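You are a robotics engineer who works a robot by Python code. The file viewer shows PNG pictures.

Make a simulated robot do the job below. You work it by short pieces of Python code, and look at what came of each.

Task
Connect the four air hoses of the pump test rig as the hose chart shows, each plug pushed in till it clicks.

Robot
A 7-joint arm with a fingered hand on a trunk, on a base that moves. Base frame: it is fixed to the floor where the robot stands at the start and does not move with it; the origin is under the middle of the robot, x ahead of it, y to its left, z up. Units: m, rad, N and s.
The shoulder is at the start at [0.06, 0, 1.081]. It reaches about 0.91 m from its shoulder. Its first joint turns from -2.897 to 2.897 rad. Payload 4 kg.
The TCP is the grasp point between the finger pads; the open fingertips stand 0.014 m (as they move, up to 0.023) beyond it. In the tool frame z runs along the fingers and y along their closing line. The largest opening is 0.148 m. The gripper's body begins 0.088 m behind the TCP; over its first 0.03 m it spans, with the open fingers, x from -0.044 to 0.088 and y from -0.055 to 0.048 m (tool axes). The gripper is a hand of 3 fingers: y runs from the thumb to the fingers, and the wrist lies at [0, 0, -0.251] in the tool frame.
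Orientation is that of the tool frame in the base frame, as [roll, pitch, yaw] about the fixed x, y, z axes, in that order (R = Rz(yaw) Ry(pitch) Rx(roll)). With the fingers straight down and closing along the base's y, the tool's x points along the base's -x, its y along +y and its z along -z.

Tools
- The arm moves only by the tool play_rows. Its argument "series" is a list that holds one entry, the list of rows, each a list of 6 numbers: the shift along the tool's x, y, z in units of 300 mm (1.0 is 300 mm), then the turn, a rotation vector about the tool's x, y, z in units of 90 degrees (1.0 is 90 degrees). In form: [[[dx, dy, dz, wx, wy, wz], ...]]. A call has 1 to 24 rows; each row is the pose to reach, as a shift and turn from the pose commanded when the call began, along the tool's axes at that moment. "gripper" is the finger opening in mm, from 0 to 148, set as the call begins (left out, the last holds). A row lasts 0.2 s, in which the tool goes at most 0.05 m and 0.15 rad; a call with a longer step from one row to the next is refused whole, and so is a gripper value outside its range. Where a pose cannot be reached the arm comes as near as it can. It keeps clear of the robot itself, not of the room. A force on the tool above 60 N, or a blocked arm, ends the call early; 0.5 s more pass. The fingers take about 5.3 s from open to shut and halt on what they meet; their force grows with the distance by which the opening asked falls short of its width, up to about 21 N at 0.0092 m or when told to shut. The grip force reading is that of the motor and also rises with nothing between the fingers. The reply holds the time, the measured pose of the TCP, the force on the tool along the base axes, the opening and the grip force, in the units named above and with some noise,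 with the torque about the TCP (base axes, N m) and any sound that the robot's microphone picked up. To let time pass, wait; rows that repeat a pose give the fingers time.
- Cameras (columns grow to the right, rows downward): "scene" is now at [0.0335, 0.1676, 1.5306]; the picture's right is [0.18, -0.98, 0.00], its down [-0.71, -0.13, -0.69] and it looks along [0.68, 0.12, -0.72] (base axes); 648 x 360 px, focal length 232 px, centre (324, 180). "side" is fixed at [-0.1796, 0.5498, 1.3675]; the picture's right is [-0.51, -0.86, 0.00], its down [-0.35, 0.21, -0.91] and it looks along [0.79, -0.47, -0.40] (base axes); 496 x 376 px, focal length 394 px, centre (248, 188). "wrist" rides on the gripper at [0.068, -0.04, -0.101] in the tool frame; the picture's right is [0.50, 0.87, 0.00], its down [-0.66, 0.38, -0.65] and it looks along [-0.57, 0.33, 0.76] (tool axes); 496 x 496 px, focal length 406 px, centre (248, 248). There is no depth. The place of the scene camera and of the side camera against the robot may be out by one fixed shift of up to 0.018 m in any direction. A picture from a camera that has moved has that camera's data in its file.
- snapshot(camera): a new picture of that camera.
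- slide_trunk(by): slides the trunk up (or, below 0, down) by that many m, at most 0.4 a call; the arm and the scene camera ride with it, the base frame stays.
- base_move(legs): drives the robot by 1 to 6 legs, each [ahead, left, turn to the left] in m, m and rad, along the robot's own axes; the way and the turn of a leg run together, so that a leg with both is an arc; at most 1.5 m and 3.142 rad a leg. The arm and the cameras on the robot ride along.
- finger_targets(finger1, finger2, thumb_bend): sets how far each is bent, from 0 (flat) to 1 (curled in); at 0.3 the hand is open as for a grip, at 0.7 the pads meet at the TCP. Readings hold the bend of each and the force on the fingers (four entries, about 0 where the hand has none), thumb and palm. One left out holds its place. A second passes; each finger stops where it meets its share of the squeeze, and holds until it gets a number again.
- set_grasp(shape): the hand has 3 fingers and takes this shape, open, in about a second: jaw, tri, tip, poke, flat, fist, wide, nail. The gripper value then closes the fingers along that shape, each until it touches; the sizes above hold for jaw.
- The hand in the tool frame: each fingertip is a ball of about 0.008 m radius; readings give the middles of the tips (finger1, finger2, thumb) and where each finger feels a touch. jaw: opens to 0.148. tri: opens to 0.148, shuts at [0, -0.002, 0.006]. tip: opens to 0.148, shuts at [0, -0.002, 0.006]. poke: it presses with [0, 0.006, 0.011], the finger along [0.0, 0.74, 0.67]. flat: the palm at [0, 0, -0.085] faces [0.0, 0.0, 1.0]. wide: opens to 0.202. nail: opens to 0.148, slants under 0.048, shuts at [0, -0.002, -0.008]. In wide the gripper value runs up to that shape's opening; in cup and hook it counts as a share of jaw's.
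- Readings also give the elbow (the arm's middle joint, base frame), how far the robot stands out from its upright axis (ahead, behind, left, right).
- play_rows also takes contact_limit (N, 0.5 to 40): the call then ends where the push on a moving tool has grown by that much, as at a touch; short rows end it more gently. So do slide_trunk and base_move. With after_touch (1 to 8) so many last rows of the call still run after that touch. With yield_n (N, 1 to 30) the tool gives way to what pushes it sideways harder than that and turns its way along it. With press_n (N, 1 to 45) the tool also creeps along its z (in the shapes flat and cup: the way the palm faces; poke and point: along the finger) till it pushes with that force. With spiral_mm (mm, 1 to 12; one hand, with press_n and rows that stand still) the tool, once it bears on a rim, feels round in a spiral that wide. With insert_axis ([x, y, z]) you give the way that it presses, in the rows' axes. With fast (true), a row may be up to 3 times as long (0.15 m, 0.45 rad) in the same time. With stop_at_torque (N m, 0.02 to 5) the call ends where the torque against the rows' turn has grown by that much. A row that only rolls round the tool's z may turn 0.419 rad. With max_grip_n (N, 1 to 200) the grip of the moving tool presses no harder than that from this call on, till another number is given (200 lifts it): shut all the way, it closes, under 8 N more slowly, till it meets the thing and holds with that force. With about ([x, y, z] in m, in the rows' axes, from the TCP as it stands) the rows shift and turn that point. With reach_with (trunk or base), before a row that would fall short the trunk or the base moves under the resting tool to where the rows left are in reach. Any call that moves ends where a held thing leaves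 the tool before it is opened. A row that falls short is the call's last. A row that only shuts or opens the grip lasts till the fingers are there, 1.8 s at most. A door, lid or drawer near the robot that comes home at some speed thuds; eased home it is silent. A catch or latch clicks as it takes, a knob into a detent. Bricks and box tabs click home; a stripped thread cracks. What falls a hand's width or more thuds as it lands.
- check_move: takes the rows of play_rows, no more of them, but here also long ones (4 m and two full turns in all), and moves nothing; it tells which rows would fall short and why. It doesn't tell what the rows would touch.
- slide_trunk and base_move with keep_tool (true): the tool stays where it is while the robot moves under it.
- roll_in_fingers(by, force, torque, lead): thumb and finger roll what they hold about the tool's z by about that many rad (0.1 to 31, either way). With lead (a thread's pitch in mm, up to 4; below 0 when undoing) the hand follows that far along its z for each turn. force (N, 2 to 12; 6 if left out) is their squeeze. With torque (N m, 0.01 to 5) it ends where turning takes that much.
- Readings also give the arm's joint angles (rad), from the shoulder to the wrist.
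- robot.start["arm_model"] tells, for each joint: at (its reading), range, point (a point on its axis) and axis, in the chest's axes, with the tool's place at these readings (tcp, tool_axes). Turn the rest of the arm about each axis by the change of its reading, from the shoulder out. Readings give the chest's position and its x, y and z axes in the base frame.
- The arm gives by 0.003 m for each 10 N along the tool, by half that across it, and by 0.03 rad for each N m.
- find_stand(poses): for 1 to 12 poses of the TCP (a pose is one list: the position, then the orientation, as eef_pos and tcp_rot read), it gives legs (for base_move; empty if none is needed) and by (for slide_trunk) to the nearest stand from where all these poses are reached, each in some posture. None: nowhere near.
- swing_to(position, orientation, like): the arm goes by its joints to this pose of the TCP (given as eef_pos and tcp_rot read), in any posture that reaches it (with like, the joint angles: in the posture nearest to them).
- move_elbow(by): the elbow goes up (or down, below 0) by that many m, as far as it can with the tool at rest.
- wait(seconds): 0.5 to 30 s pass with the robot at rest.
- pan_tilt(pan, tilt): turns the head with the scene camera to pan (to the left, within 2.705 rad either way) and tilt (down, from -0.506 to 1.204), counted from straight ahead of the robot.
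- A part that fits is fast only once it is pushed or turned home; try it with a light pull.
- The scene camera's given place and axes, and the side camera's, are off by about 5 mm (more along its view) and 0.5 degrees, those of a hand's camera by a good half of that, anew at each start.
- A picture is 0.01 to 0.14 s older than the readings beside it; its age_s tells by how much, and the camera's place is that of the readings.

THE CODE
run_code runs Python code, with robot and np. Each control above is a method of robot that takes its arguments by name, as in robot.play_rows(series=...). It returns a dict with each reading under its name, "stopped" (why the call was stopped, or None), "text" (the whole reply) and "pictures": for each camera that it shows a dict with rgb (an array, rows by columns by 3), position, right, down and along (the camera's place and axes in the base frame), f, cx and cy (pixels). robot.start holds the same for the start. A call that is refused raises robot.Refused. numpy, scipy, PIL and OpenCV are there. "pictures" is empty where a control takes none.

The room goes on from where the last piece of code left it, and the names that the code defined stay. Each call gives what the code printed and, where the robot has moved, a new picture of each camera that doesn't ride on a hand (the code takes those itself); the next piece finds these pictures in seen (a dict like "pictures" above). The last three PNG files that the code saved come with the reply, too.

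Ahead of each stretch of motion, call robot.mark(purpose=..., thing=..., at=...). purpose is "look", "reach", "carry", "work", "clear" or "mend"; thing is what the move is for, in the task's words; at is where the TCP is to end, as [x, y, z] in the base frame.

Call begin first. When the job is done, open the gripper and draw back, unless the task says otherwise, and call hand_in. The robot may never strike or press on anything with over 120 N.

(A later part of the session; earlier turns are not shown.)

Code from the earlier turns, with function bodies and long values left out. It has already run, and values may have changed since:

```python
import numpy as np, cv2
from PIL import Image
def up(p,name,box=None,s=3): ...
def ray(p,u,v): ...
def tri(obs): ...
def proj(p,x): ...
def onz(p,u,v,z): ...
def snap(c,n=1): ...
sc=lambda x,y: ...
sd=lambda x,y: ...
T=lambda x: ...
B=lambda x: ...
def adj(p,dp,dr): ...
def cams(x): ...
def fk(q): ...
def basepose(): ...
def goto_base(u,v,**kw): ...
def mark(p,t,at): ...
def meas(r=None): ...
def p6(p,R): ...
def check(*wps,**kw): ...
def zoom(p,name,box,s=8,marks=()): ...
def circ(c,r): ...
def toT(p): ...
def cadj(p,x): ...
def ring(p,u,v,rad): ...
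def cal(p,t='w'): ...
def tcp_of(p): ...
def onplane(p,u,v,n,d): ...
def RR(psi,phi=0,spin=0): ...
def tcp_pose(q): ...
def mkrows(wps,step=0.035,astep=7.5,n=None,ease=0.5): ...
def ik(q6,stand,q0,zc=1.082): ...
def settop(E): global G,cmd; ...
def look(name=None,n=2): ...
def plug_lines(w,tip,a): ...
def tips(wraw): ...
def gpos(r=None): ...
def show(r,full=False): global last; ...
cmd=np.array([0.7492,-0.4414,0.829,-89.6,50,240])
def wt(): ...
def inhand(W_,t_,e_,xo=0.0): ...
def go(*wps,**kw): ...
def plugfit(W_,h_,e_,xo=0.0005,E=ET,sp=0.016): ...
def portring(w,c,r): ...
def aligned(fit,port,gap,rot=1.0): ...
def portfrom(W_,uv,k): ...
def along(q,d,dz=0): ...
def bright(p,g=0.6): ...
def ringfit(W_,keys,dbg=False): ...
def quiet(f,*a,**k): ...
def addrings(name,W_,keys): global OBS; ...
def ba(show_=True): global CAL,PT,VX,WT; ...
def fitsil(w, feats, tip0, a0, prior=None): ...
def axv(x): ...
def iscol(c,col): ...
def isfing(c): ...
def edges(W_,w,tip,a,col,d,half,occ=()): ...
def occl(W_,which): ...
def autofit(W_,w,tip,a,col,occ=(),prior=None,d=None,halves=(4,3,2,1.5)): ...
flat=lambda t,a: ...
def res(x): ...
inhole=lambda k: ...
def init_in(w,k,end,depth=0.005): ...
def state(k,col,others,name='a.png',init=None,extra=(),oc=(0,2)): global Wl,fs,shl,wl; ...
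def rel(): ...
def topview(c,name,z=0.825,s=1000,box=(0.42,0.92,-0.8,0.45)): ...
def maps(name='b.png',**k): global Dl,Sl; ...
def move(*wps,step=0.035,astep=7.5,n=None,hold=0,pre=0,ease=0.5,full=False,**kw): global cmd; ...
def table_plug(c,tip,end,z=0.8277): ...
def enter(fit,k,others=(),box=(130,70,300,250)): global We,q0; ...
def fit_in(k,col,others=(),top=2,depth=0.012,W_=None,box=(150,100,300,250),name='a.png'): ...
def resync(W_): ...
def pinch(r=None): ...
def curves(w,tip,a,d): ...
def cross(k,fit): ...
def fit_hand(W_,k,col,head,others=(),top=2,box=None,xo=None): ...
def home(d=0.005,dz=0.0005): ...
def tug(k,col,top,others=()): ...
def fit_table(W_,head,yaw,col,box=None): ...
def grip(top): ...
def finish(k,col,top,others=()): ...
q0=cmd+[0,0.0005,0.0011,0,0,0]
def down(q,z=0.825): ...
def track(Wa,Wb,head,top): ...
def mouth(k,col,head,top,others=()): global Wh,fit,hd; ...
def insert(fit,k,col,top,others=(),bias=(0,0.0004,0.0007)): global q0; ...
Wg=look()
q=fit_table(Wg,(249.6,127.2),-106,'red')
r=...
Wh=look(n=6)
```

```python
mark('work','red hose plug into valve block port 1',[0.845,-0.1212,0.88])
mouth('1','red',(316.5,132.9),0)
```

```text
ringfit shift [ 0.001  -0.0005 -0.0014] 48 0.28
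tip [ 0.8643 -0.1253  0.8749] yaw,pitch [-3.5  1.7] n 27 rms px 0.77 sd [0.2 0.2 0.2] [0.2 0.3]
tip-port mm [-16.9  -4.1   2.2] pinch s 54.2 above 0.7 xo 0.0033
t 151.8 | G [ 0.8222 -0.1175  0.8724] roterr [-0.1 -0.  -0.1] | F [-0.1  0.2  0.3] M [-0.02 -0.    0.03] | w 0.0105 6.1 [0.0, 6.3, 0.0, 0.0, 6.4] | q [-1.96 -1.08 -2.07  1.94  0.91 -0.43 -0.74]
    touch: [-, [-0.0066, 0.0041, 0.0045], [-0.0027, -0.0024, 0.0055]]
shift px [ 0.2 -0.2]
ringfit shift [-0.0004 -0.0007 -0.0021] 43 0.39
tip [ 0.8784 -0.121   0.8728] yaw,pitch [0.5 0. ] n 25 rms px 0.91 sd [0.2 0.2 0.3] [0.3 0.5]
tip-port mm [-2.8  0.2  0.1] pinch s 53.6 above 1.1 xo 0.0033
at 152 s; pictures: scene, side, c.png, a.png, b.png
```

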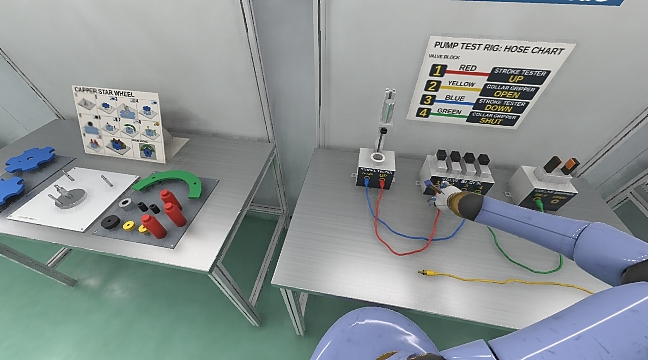

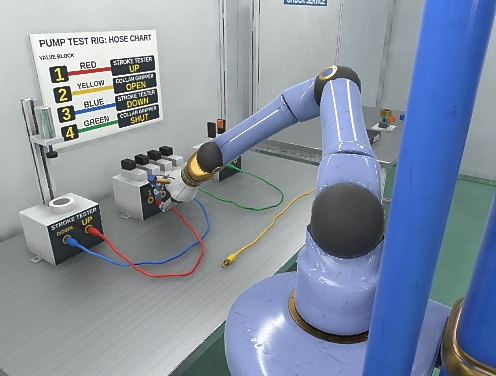

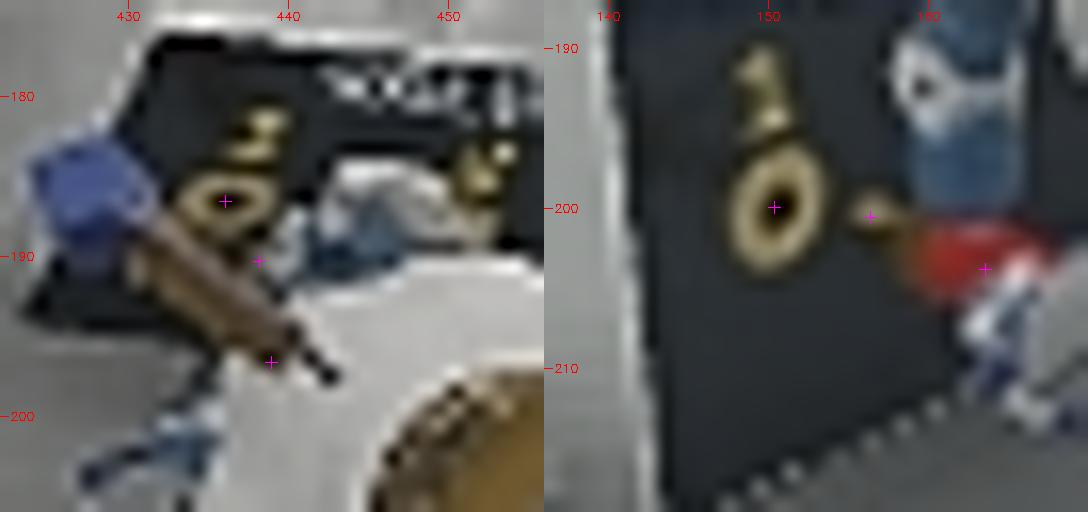

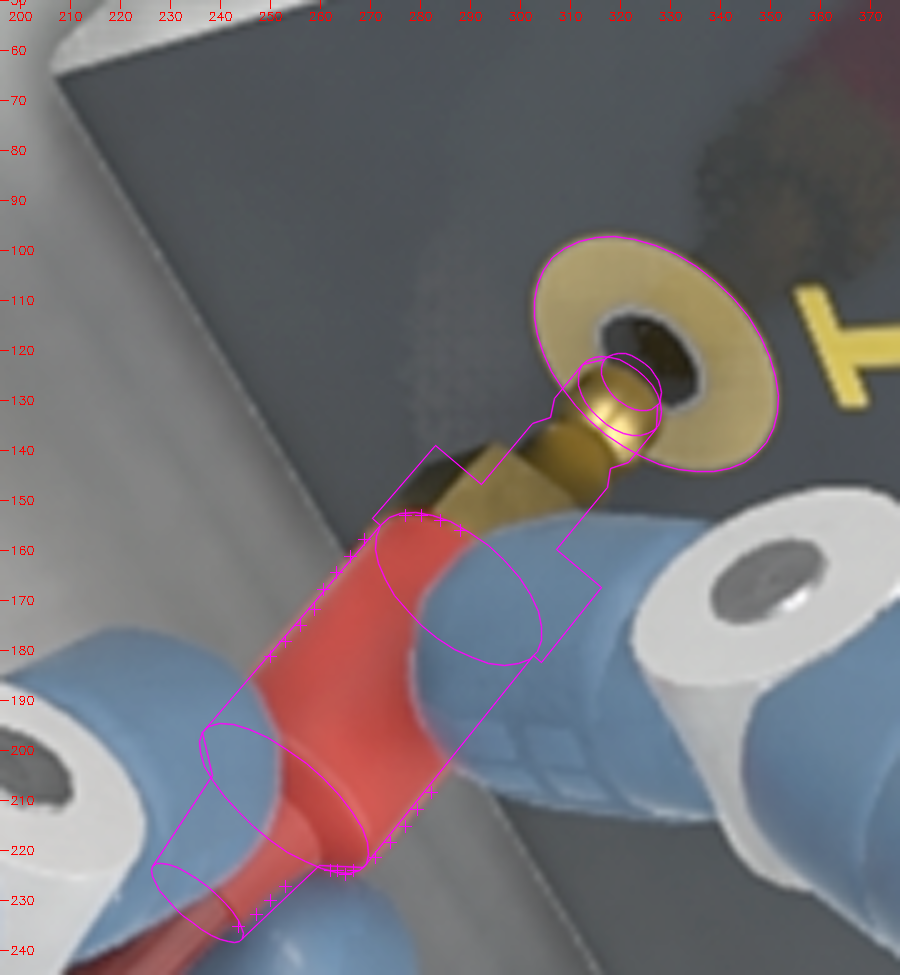

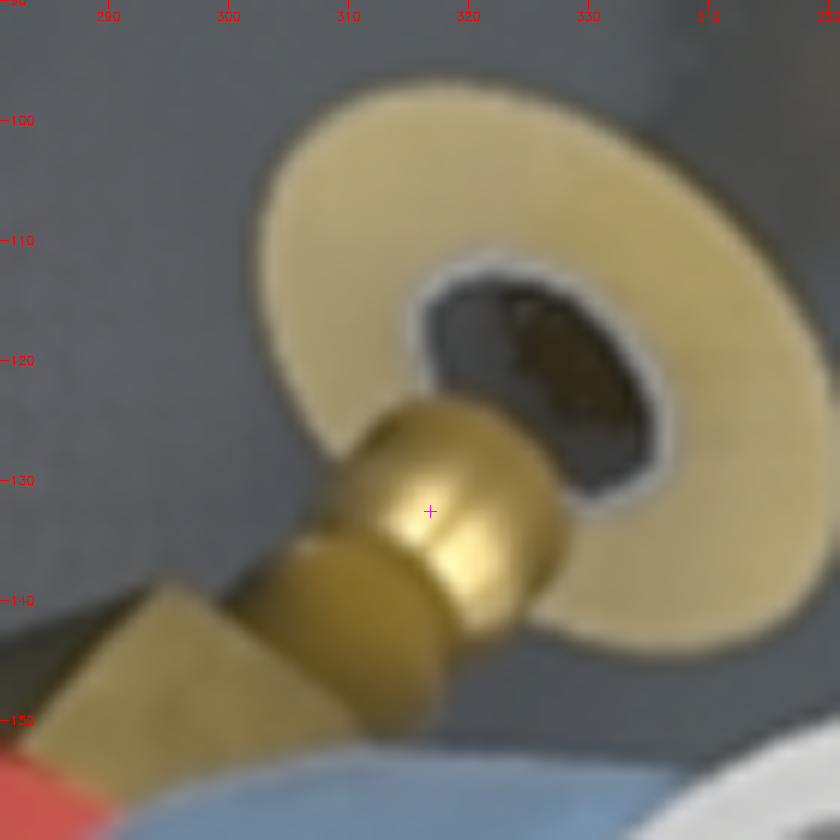

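```python
def finish(k,col,top,others=()):
    r=move(along(q0,0.0165,0.0004),step=0.0025,ease=0,hold=2);print(T(r['mean force']))
    ok='snap' in r['text']
    if not ok and not r['stopped'] and np.linalg.norm(T(r['mean force'])[1:])<4: ok=home(0.005,0)
    if ok: tug(k,col,top,others)
    else: zoom(bright(look(),.75),'b.png',(140,60,356,260),5)
    return ok
fit=fit_hand(Wh,'1','red',(317.4,133.8),top=0)
print(insert(fit,'1','red',0,['2']))
```

```text
ringfit shift [-0.0004 -0.0007 -0.0021] 43 0.39
tip [ 0.8786 -0.1218  0.8726] yaw,pitch [-0.4  0. ] n 26 rms px 0.8 sd [0.2 0.2 0.2] [0.2 0.3]
tip-port mm [-2.5 -0.6 -0.2] pinch s 53.8 above 1.3 xo 0.0033
[0.0025 0.001  0.0009 0.     0.     0.    ]
t 153.2 | G [ 0.8276 -0.1182  0.8737] roterr [-0.1 -0.  -0.2] | F [-1.5  0.5  0.3] M [ 0.01  0.02 -0.01] | w 0.0105 6.3 [0.0, 6.5, 0.1, 0.1, 6.8] | q [-1.98 -1.07 -2.08  1.91  0.93 -0.42 -0.76]
    touch: [-, [-0.0071, 0.0036, 0.0055], [-0.0029, -0.0034, 0.0051]]
in 0.0028445223000440703
t 154.7 | G [ 0.8366 -0.1176  0.8727] roterr [-0.1  0.  -0.4] | F [-10.4   0.5   0.5] M [ 0.04  0.05 -0.02] | w 0.0107 8.6 [0.1, 7.6, 0.1, 0.0, 9.6] | q [-2.01 -1.07 -2.1   1.88  0.96 -0.4  -0.78]
    mean force: [-9.08, -3.58, 0.1]
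    touch: [-, [-0.0064, 0.0045, 0.0056], [-0.0011, -0.0028, 0.0057]]
[-9.7459  0.5286  0.1   ]
t 155.8 | G [ 0.8414 -0.1168  0.8735] roterr [-0.1  0.  -0.4] | F [-11.3   0.1  -0.4] M [-0.02  0.05  0.  ] | w 0.0108 9.4 [0.0, 8.0, 0.1, 0.0, 10.9] | q [-2.03 -1.07 -2.11  1.86  0.98 -0.4  -0.78]
    mean force: [-11.21, -5.64, -1.12]
    touch: [-, [-0.0075, 0.0048, 0.0055], [-0.0007, -0.0042, 0.0062]]
    heard: snap
went [0.0215 0.0003 0.0005] [-12.5405  -0.4566  -1.12  ] [ 0.8456 -0.119   0.878 ]
t 157.1 | G [ 0.836  -0.1188  0.8723] roterr [-0.2 -0.2 -0.3] | F [ 5.1 -0.5  0.2] M [ 0.03 -0.06  0.06] | w 0.01 4.4 [0.0, 4.3, 0.0, 0.1, 4.4] | q [-2.   -1.08 -2.09  1.89  0.94 -0.41 -0.76]
    mean force: [4.93, 2.77, -0.57]
    touch: [-, [-0.007, 0.0046, 0.0065], [-0.0028, -0.002, 0.0058]]
pull [ 5.6358  0.4641 -0.57  ]
tip [ 0.8959 -0.1207  0.8728] yaw,pitch [-0.7 -2.3] n 25 rms px 0.8 sd [0.3 0.4 0.7] [0.8 1.2]
tip-port mm [14.7  0.5  0. ] pinch s 56.1 above 0.0 centres above 1.3 sh [-0.0001  0.0004 -0.0009]
True
at 157 s; pictures: scene, side, a.png
```

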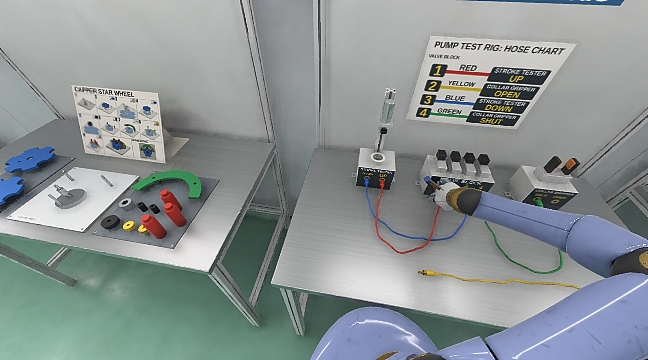

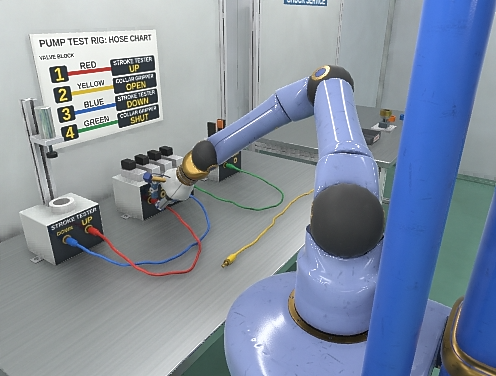

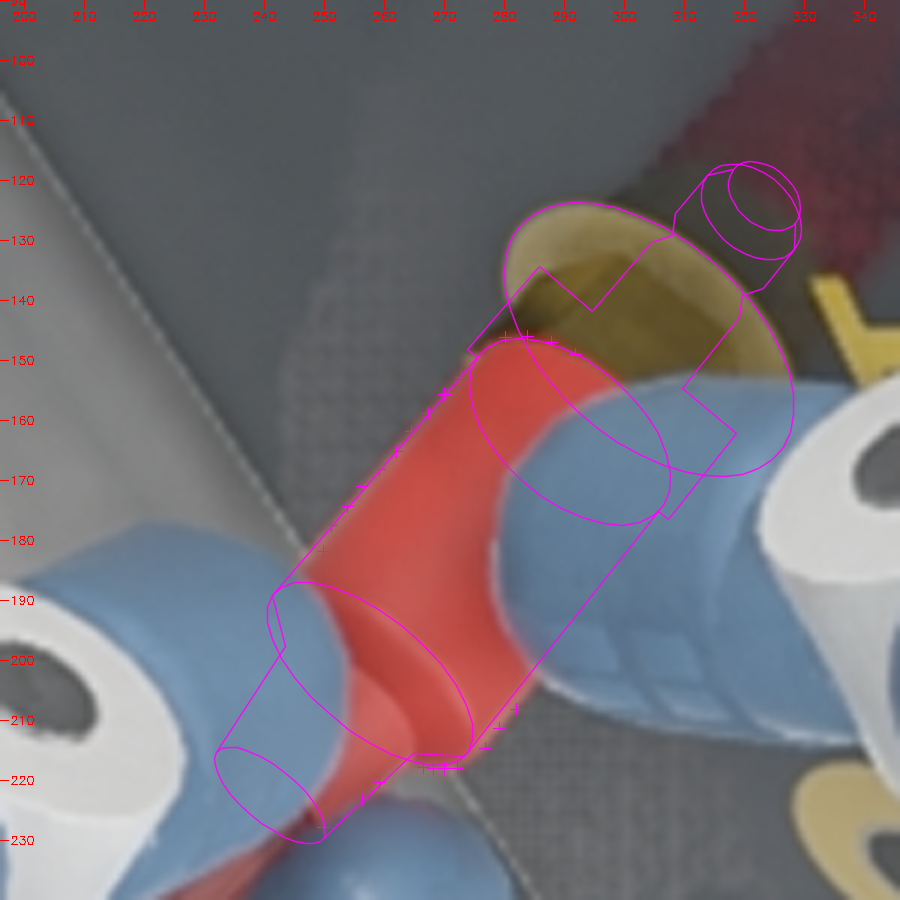

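```python
mark('clear','red hose plug',[0.78,-0.115,0.935])
r=go(cmd+[-0.012,0,0.025,0,0,0],[0.78,-0.115,0.922,10,47,0],step=0.02,pre=2,gripper=24,ease=0.2)
resync(look())
mark('reach','yellow hose plug',[0.553,-0.09,0.838])
r=go([0.60,-0.098,0.905,72,50,0],[0.553,-0.092,0.853,93,51,0],step=0.025,gripper=17)
Wg=look();zoom(Wg,'b.png',(146,80,326,250),5,plug_lines(cal(Wg),np.array([0.550,-0.035,.8277]),axv([np.radians(93),0])))
```

```text
t 159.0 | G [ 0.7802 -0.1146  0.9236] roterr [-0.3 -0.3 -0.6] | F [-0.1  0.4  0.4] M [-0.05  0.01 -0.01] | w 0.0245 0.1 [0.0, 0.0, 0.0, 0.1, 0.0] | q [-1.84 -0.83 -2.1   2.05  1.06 -0.14 -0.9 ]
resync [0.0002 0.0002 0.0013]
t 162.1 | G [ 0.5523 -0.0912  0.8521] roterr [-0.1  0.  -0.2] | F [-0.4 -0.1 -0.1] M [-0.02  0.02  0.02] | w 0.018 0.1 [0.0, 0.0, 0.0, 0.1, 0.0] | q [-1.68 -1.09 -2.24  1.82 -0.14  1.17 -1.11]
at 162 s; pictures: scene, side, b.png
```

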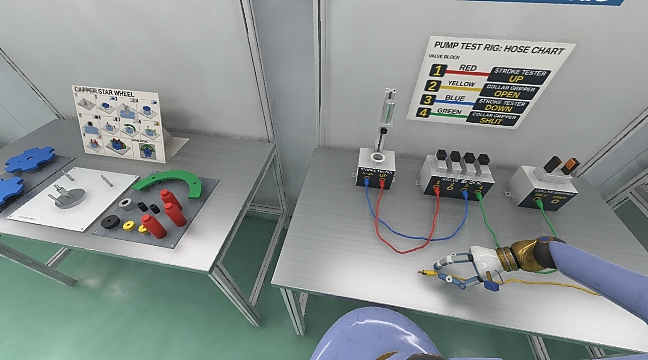

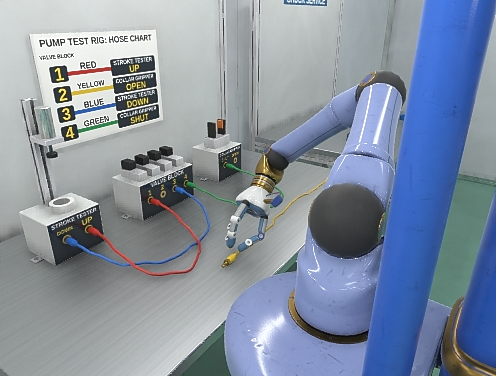

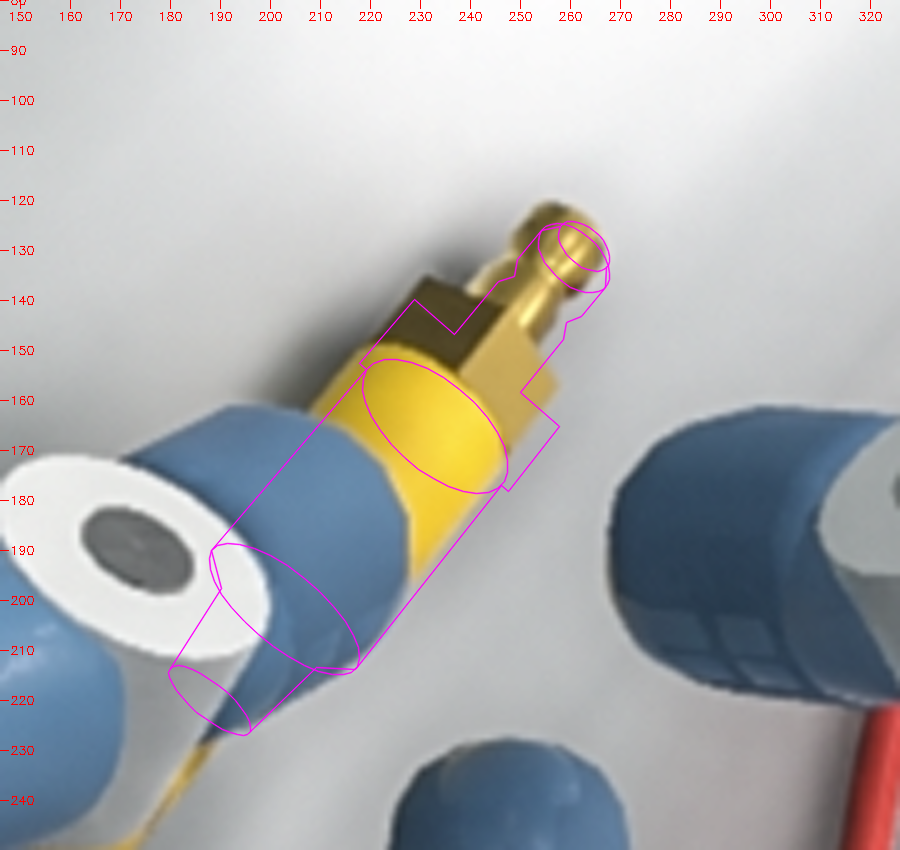

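```python
q=fit_table(Wg,(256.8,129.8),94,'yellow')
assert np.linalg.norm(q[:2]-cmd[:2])<0.008 and abs(q[3]-94)<5
r=down(q,q[2]-0.0035);print(r['fingertips']);grip(0)
```

```text
tip [ 0.549  -0.0335  0.8273] yaw,pitch [95.4  0. ] n 18 rms px 0.57 sd [0.2 0.1 0.1] [0.5 0.1]
grasp [ 0.555  -0.0883  0.828  95.3559 51.      0.    ]
t 164.2 | G [ 0.5516 -0.0893  0.8263] roterr [ 0.1  0.2 -0.3] | F [-3.2 -0.4  8.5] M [0.  0.1 0. ] | w 0.0181 0.0 [0.1, 1.6, 0.1, 0.1, 6.6] | q [-1.72 -1.15 -2.27  1.78 -0.19  1.16 -1.13]
    touch: [-, [-0.0207, 0.008, 0.0103], [-0.0055, -0.0156, 0.0142]]
[[0.0141, 0.0092, 0.0058], [-0.0125, 0.0083, 0.0062], [0.0003, -0.0143, 0.0052]]
t 165.3 | G [ 0.5552 -0.0883  0.8243] roterr [-0.1  0.1 -0.1] | F [-0.4  0.8  1. ] M [-0.03 -0.03  0.03] | w 0.0106 6.1 [0.1, 6.1, 0.0, 0.1, 5.9] | q [-1.72 -1.16 -2.27  1.78 -0.19  1.15 -1.13]
    mean force: [-0.14, -0.58, 2.23]
    touch: [-, [-0.0082, 0.0044, 0.006], [-0.0029, -0.0029, 0.0048]]
[[0.0176, 0.0106, 0.0061], [-0.0093, 0.0094, 0.0048], [-0.0002, -0.0067, 0.002]] [0.63, 0.68, 0.68]
at 165 s; pictures: scene, side, a.png, b.png
```

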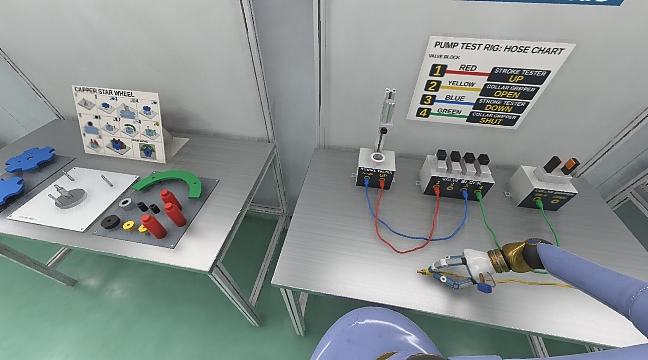

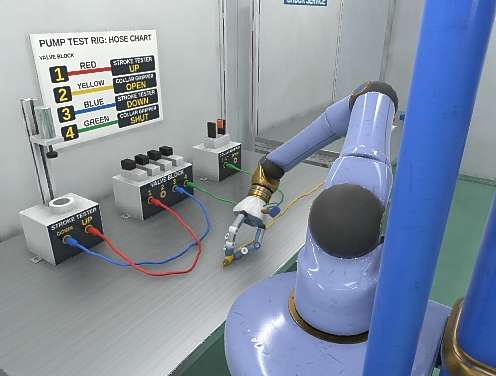

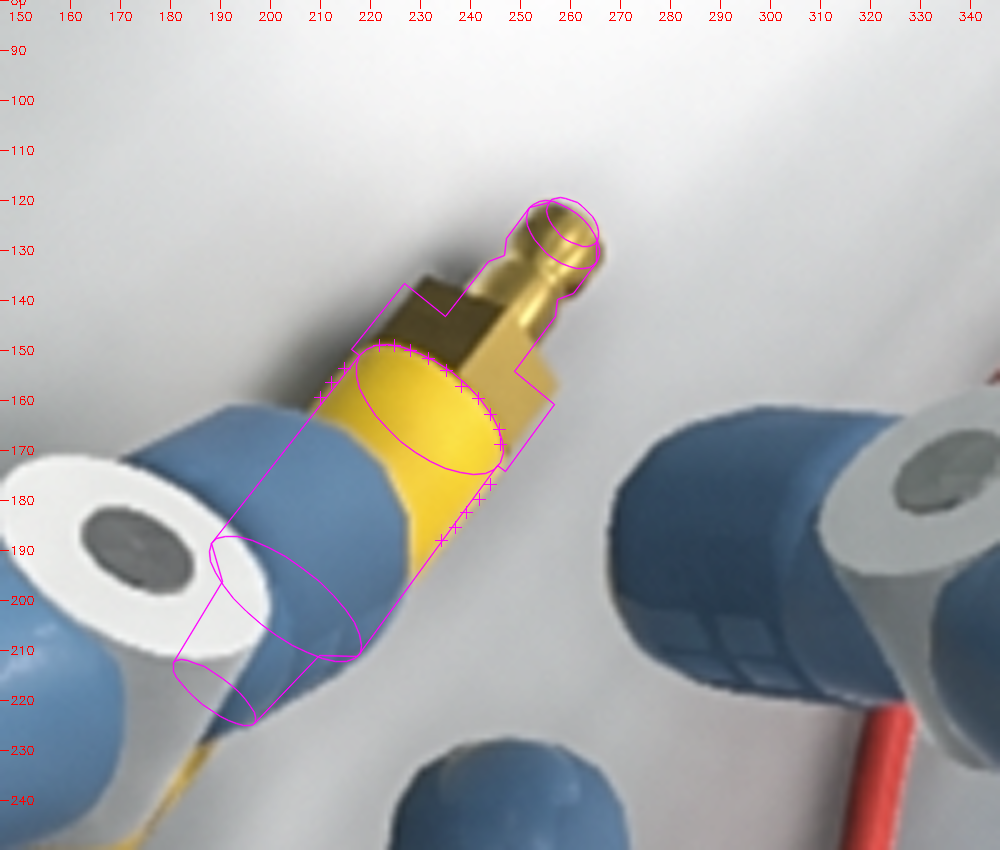

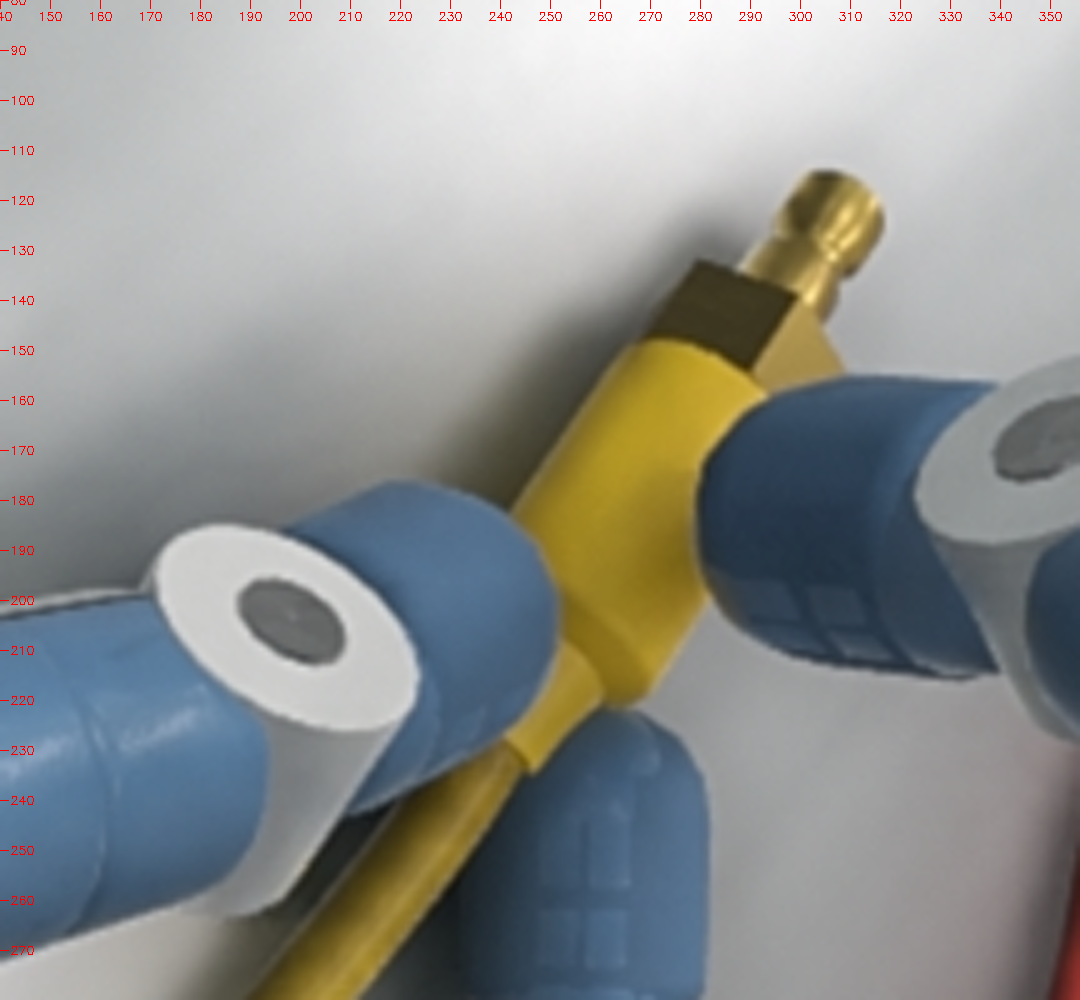

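```python
import inspect
print(np.round(cmd,4))
W0=look()
maps()
```

```text
[ 0.555  -0.0883  0.8245 95.3559 51.      0.    ]
at 165 s; pictures: b.png
```

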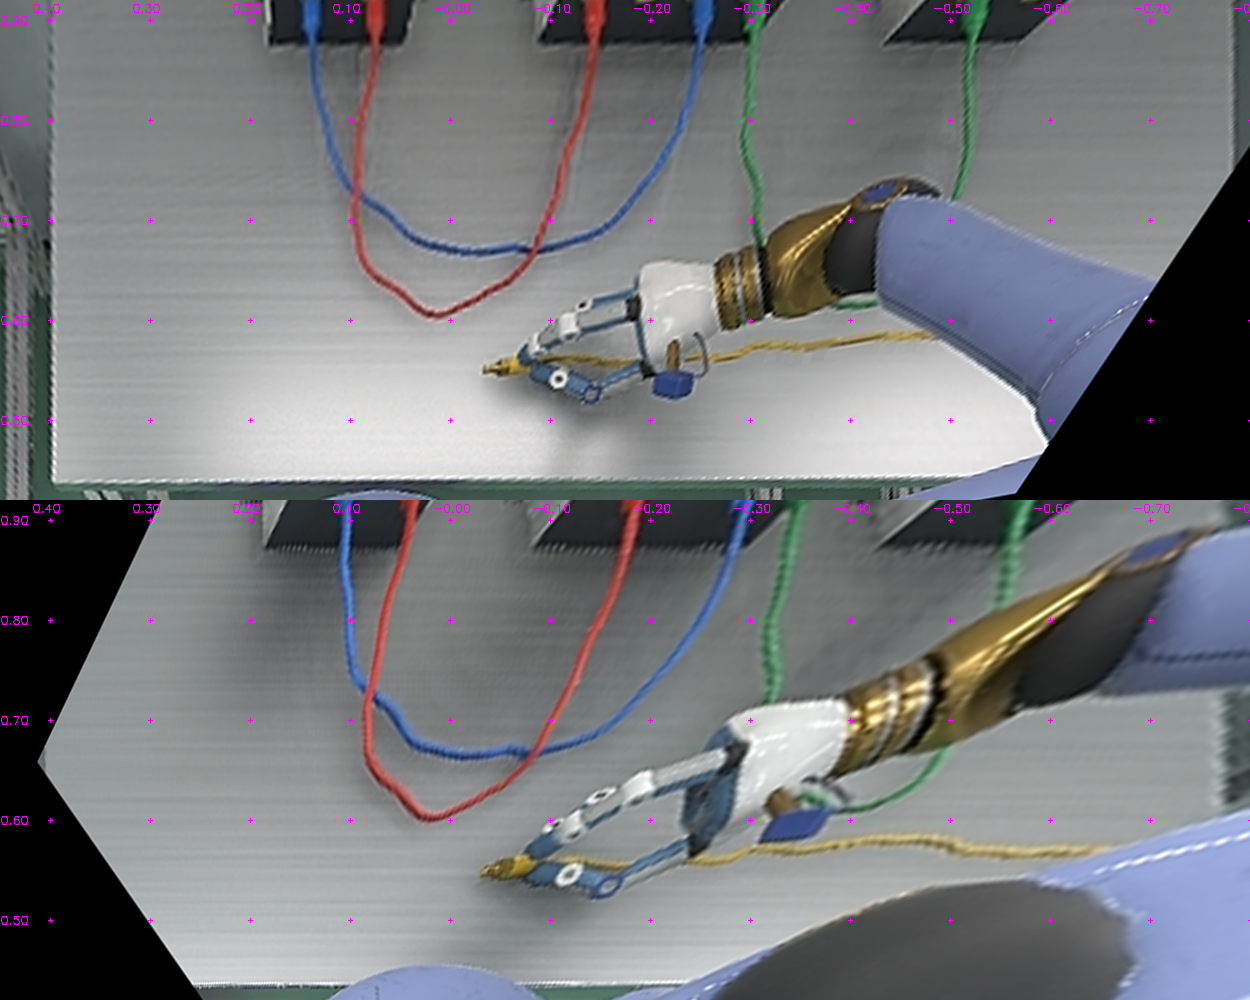

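```python
mark('carry','yellow hose plug to valve port 2',[0.808,-0.169,0.870])
r=go([0.562,-0.088,0.868,88,51,0],[0.70,-0.118,0.915,40,50,0],[0.775,-0.163,0.90,3,49,0],[0.808,-0.169,0.870,-3,48,0],step=0.022,astep=6)
print(pinch())
Wh=look(n=6); zoom(bright(Wh,.75),'a.png',(256,60,376,170),8); maps()
Image.fromarray(bright(Wh,.75)['rgb']).save('c.png')
```

```text
t 169.6 | G [ 0.8066 -0.1692  0.8691] roterr [ 0.  -0.3 -0.1] | F [-0.3 -0.3  0.5] M [-0.01  0.02  0.01] | w 0.0105 5.9 [0.0, 5.7, 0.0, 0.0, 5.9] | q [-1.94 -0.99 -2.21  1.94  0.62 -0.31 -0.4 ]
    touch: [-, [-0.0084, 0.0051, 0.0059], [-0.0031, -0.0028, 0.0062]]
[ 0.8098 -0.1733  0.8729]
at 170 s; pictures: scene, side, a.png, b.png, c.png
```

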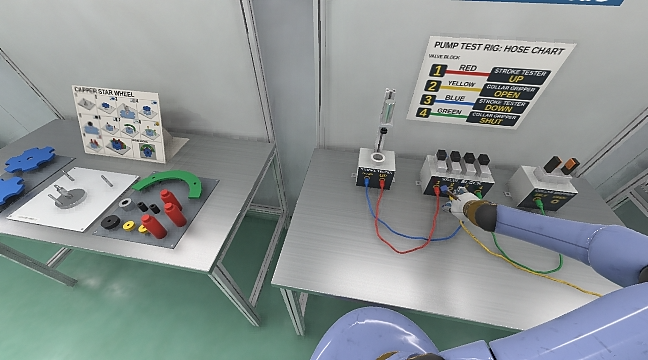

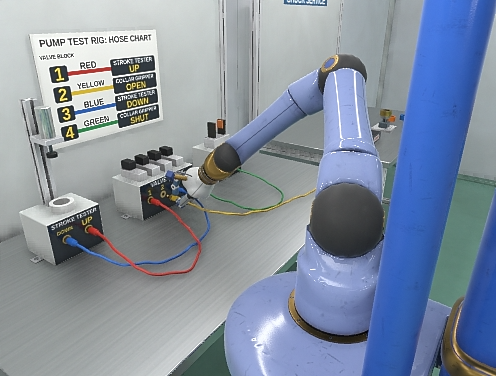

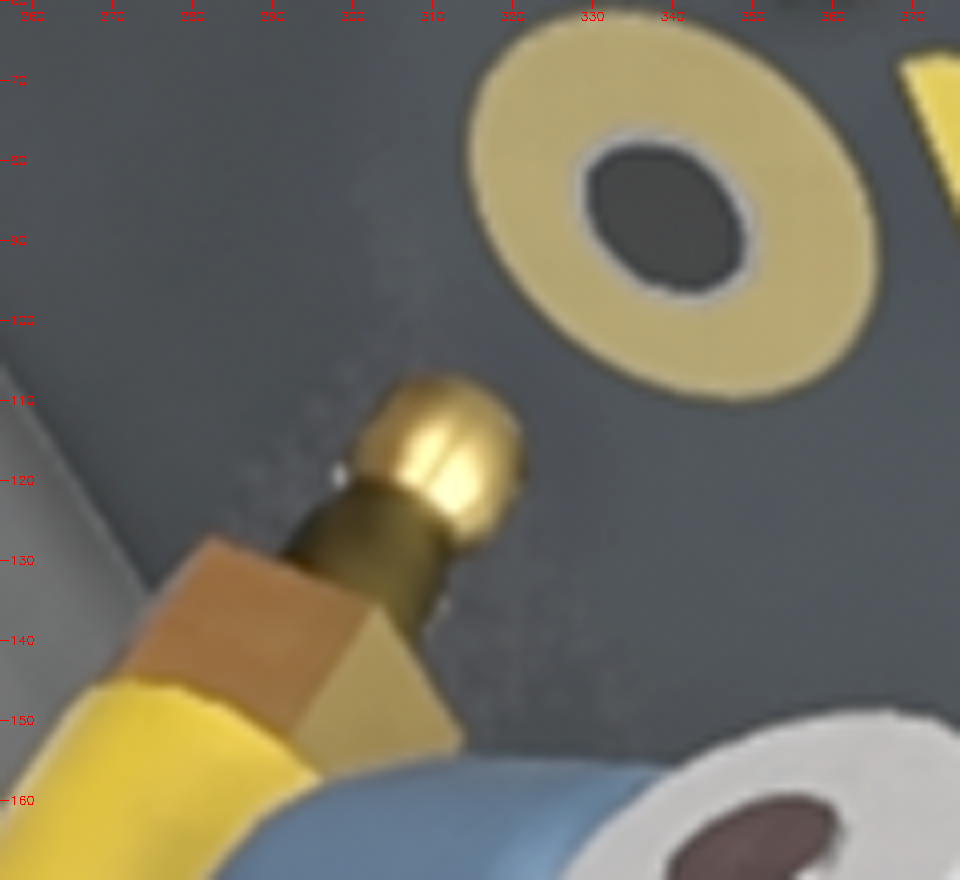

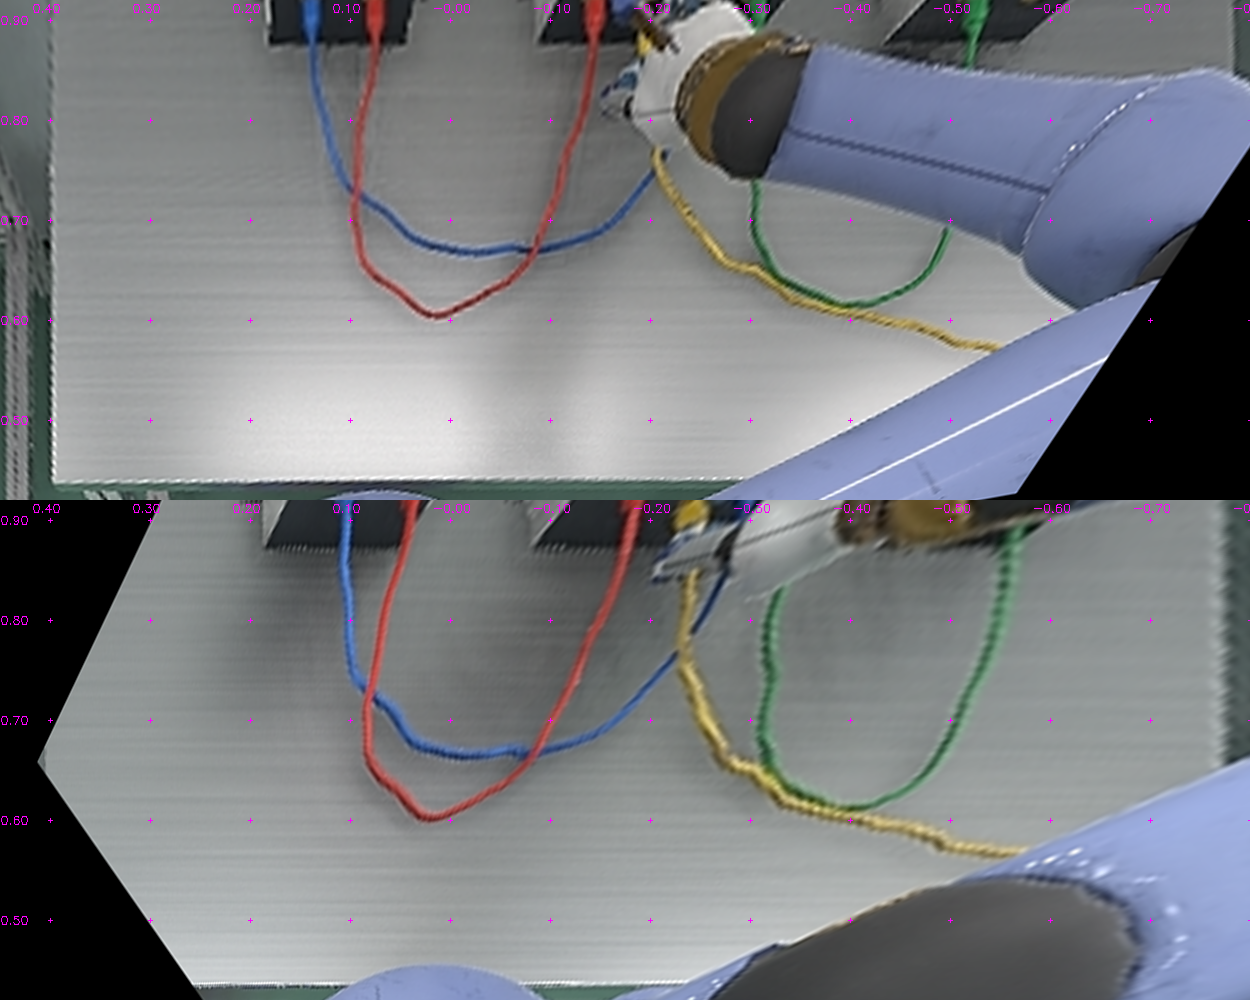

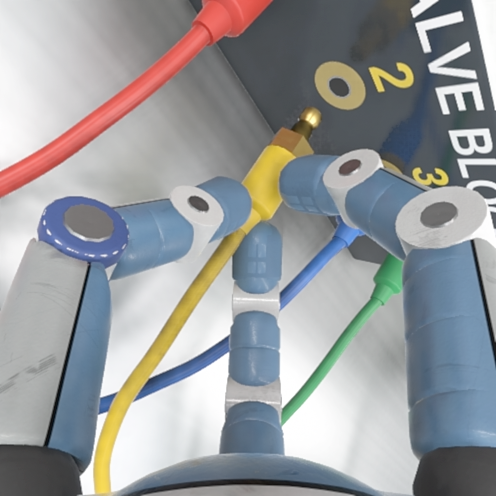

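```python
head=np.array([311.,117.3])
fit=fit_hand(Wh,'2','yellow',head,top=0);cross('2',fit)
print(aligned(fit,PT['2'],0.0025))
```

```text
ringfit shift [ 0.001   0.0009 -0.0017] 48 0.32
tip [ 0.8642 -0.168   0.8738] yaw,pitch [5.4 3.5] n 27 rms px 0.71 sd [0.3 0.2 0.3] [0.3 0.4]
tip-port mm [-17.    3.2   1. ] pinch s 53.5 above -0.3 xo 0.0037
[ 0.8223 -0.1671  0.8724 -8.1572 44.5432  0.    ]
at 170 s; pictures: a.png, c.png
```

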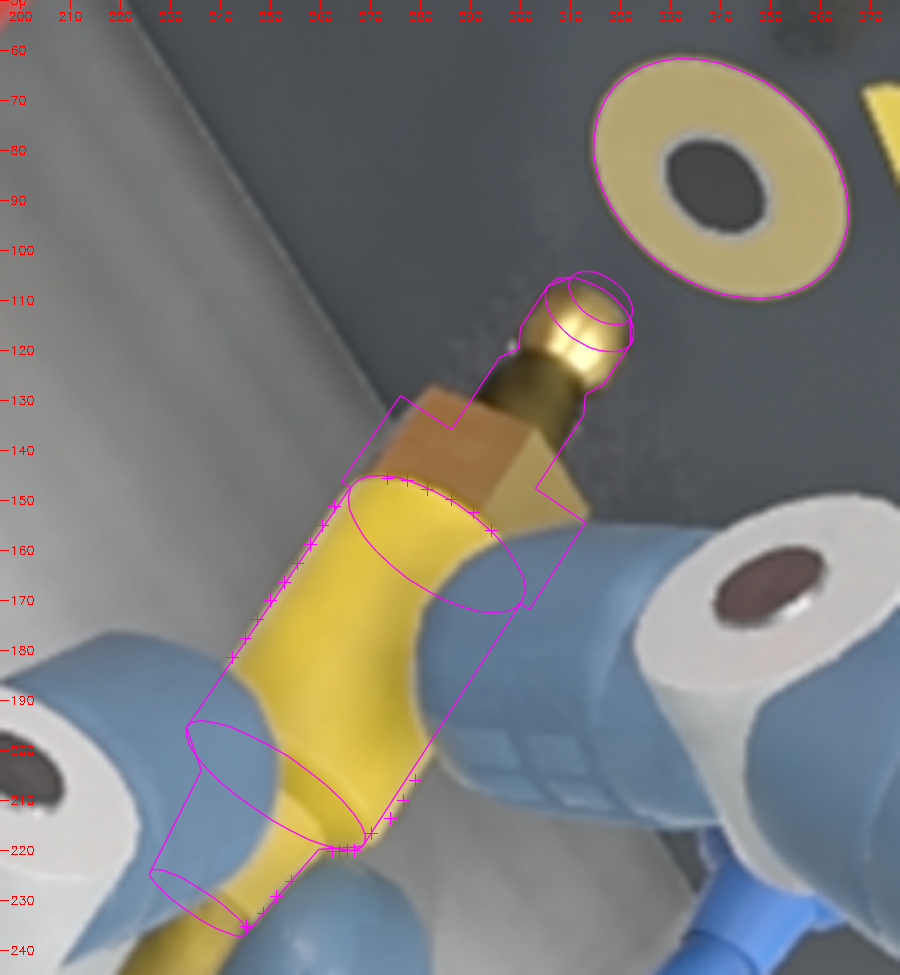

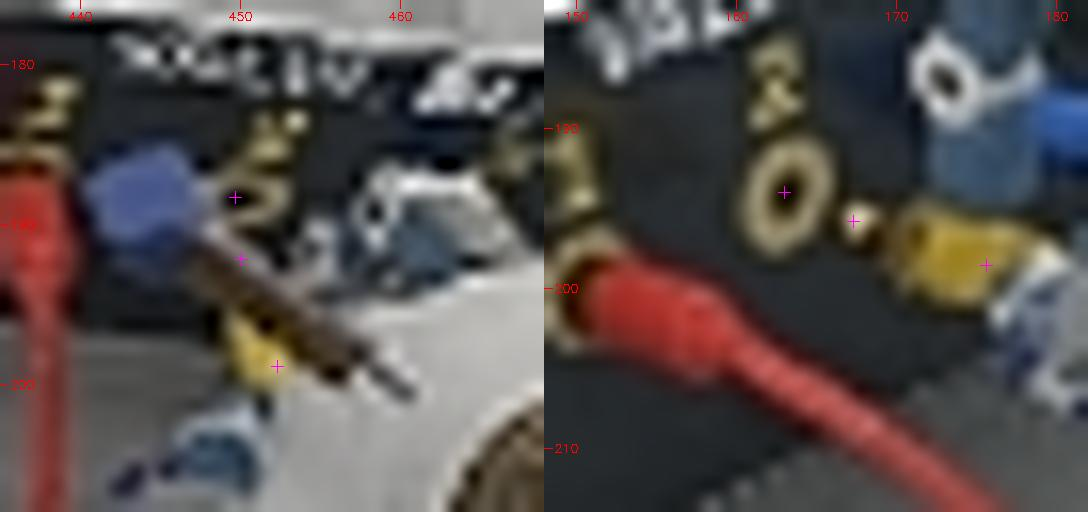

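```python
mark('work','push yellow plug into valve port 2',[0.841,-0.167,0.8724])
mouth('2','yellow',head,0)
```

```text
ringfit shift [ 0.001   0.0009 -0.0017] 48 0.32
tip [ 0.8642 -0.168   0.8738] yaw,pitch [5.4 3.5] n 27 rms px 0.71 sd [0.3 0.2 0.3] [0.3 0.4]
tip-port mm [-17.    3.2   1. ] pinch s 53.5 above -0.3 xo 0.0037
t 170.7 | G [ 0.8212 -0.1679  0.8726] roterr [-0.3  0.1 -0.2] | F [ 0.3 -0.3 -0.9] M [0.   0.03 0.01] | w 0.0105 5.3 [0.0, 5.8, 0.0, 0.1, 5.8] | q [-2.12 -0.89 -2.35  1.87  0.85 -0.3  -0.4 ]
    touch: [-, [-0.0082, 0.0046, 0.0057], [-0.0032, -0.0029, 0.0062]]
shift px [0.4 0.4]
ringfit shift [ 0.0005 -0.0005 -0.0015] 39 0.3
tip [ 0.8778 -0.1712  0.8746] yaw,pitch [-0.9 -1. ] n 28 rms px 0.96 sd [0.4 0.4 0.5] [0.3 0.4]
tip-port mm [-3.4  0.   1.8] pinch s 53.1 above -1.6 xo 0.0036
at 171 s; pictures: scene, side, c.png, a.png, b.png
```

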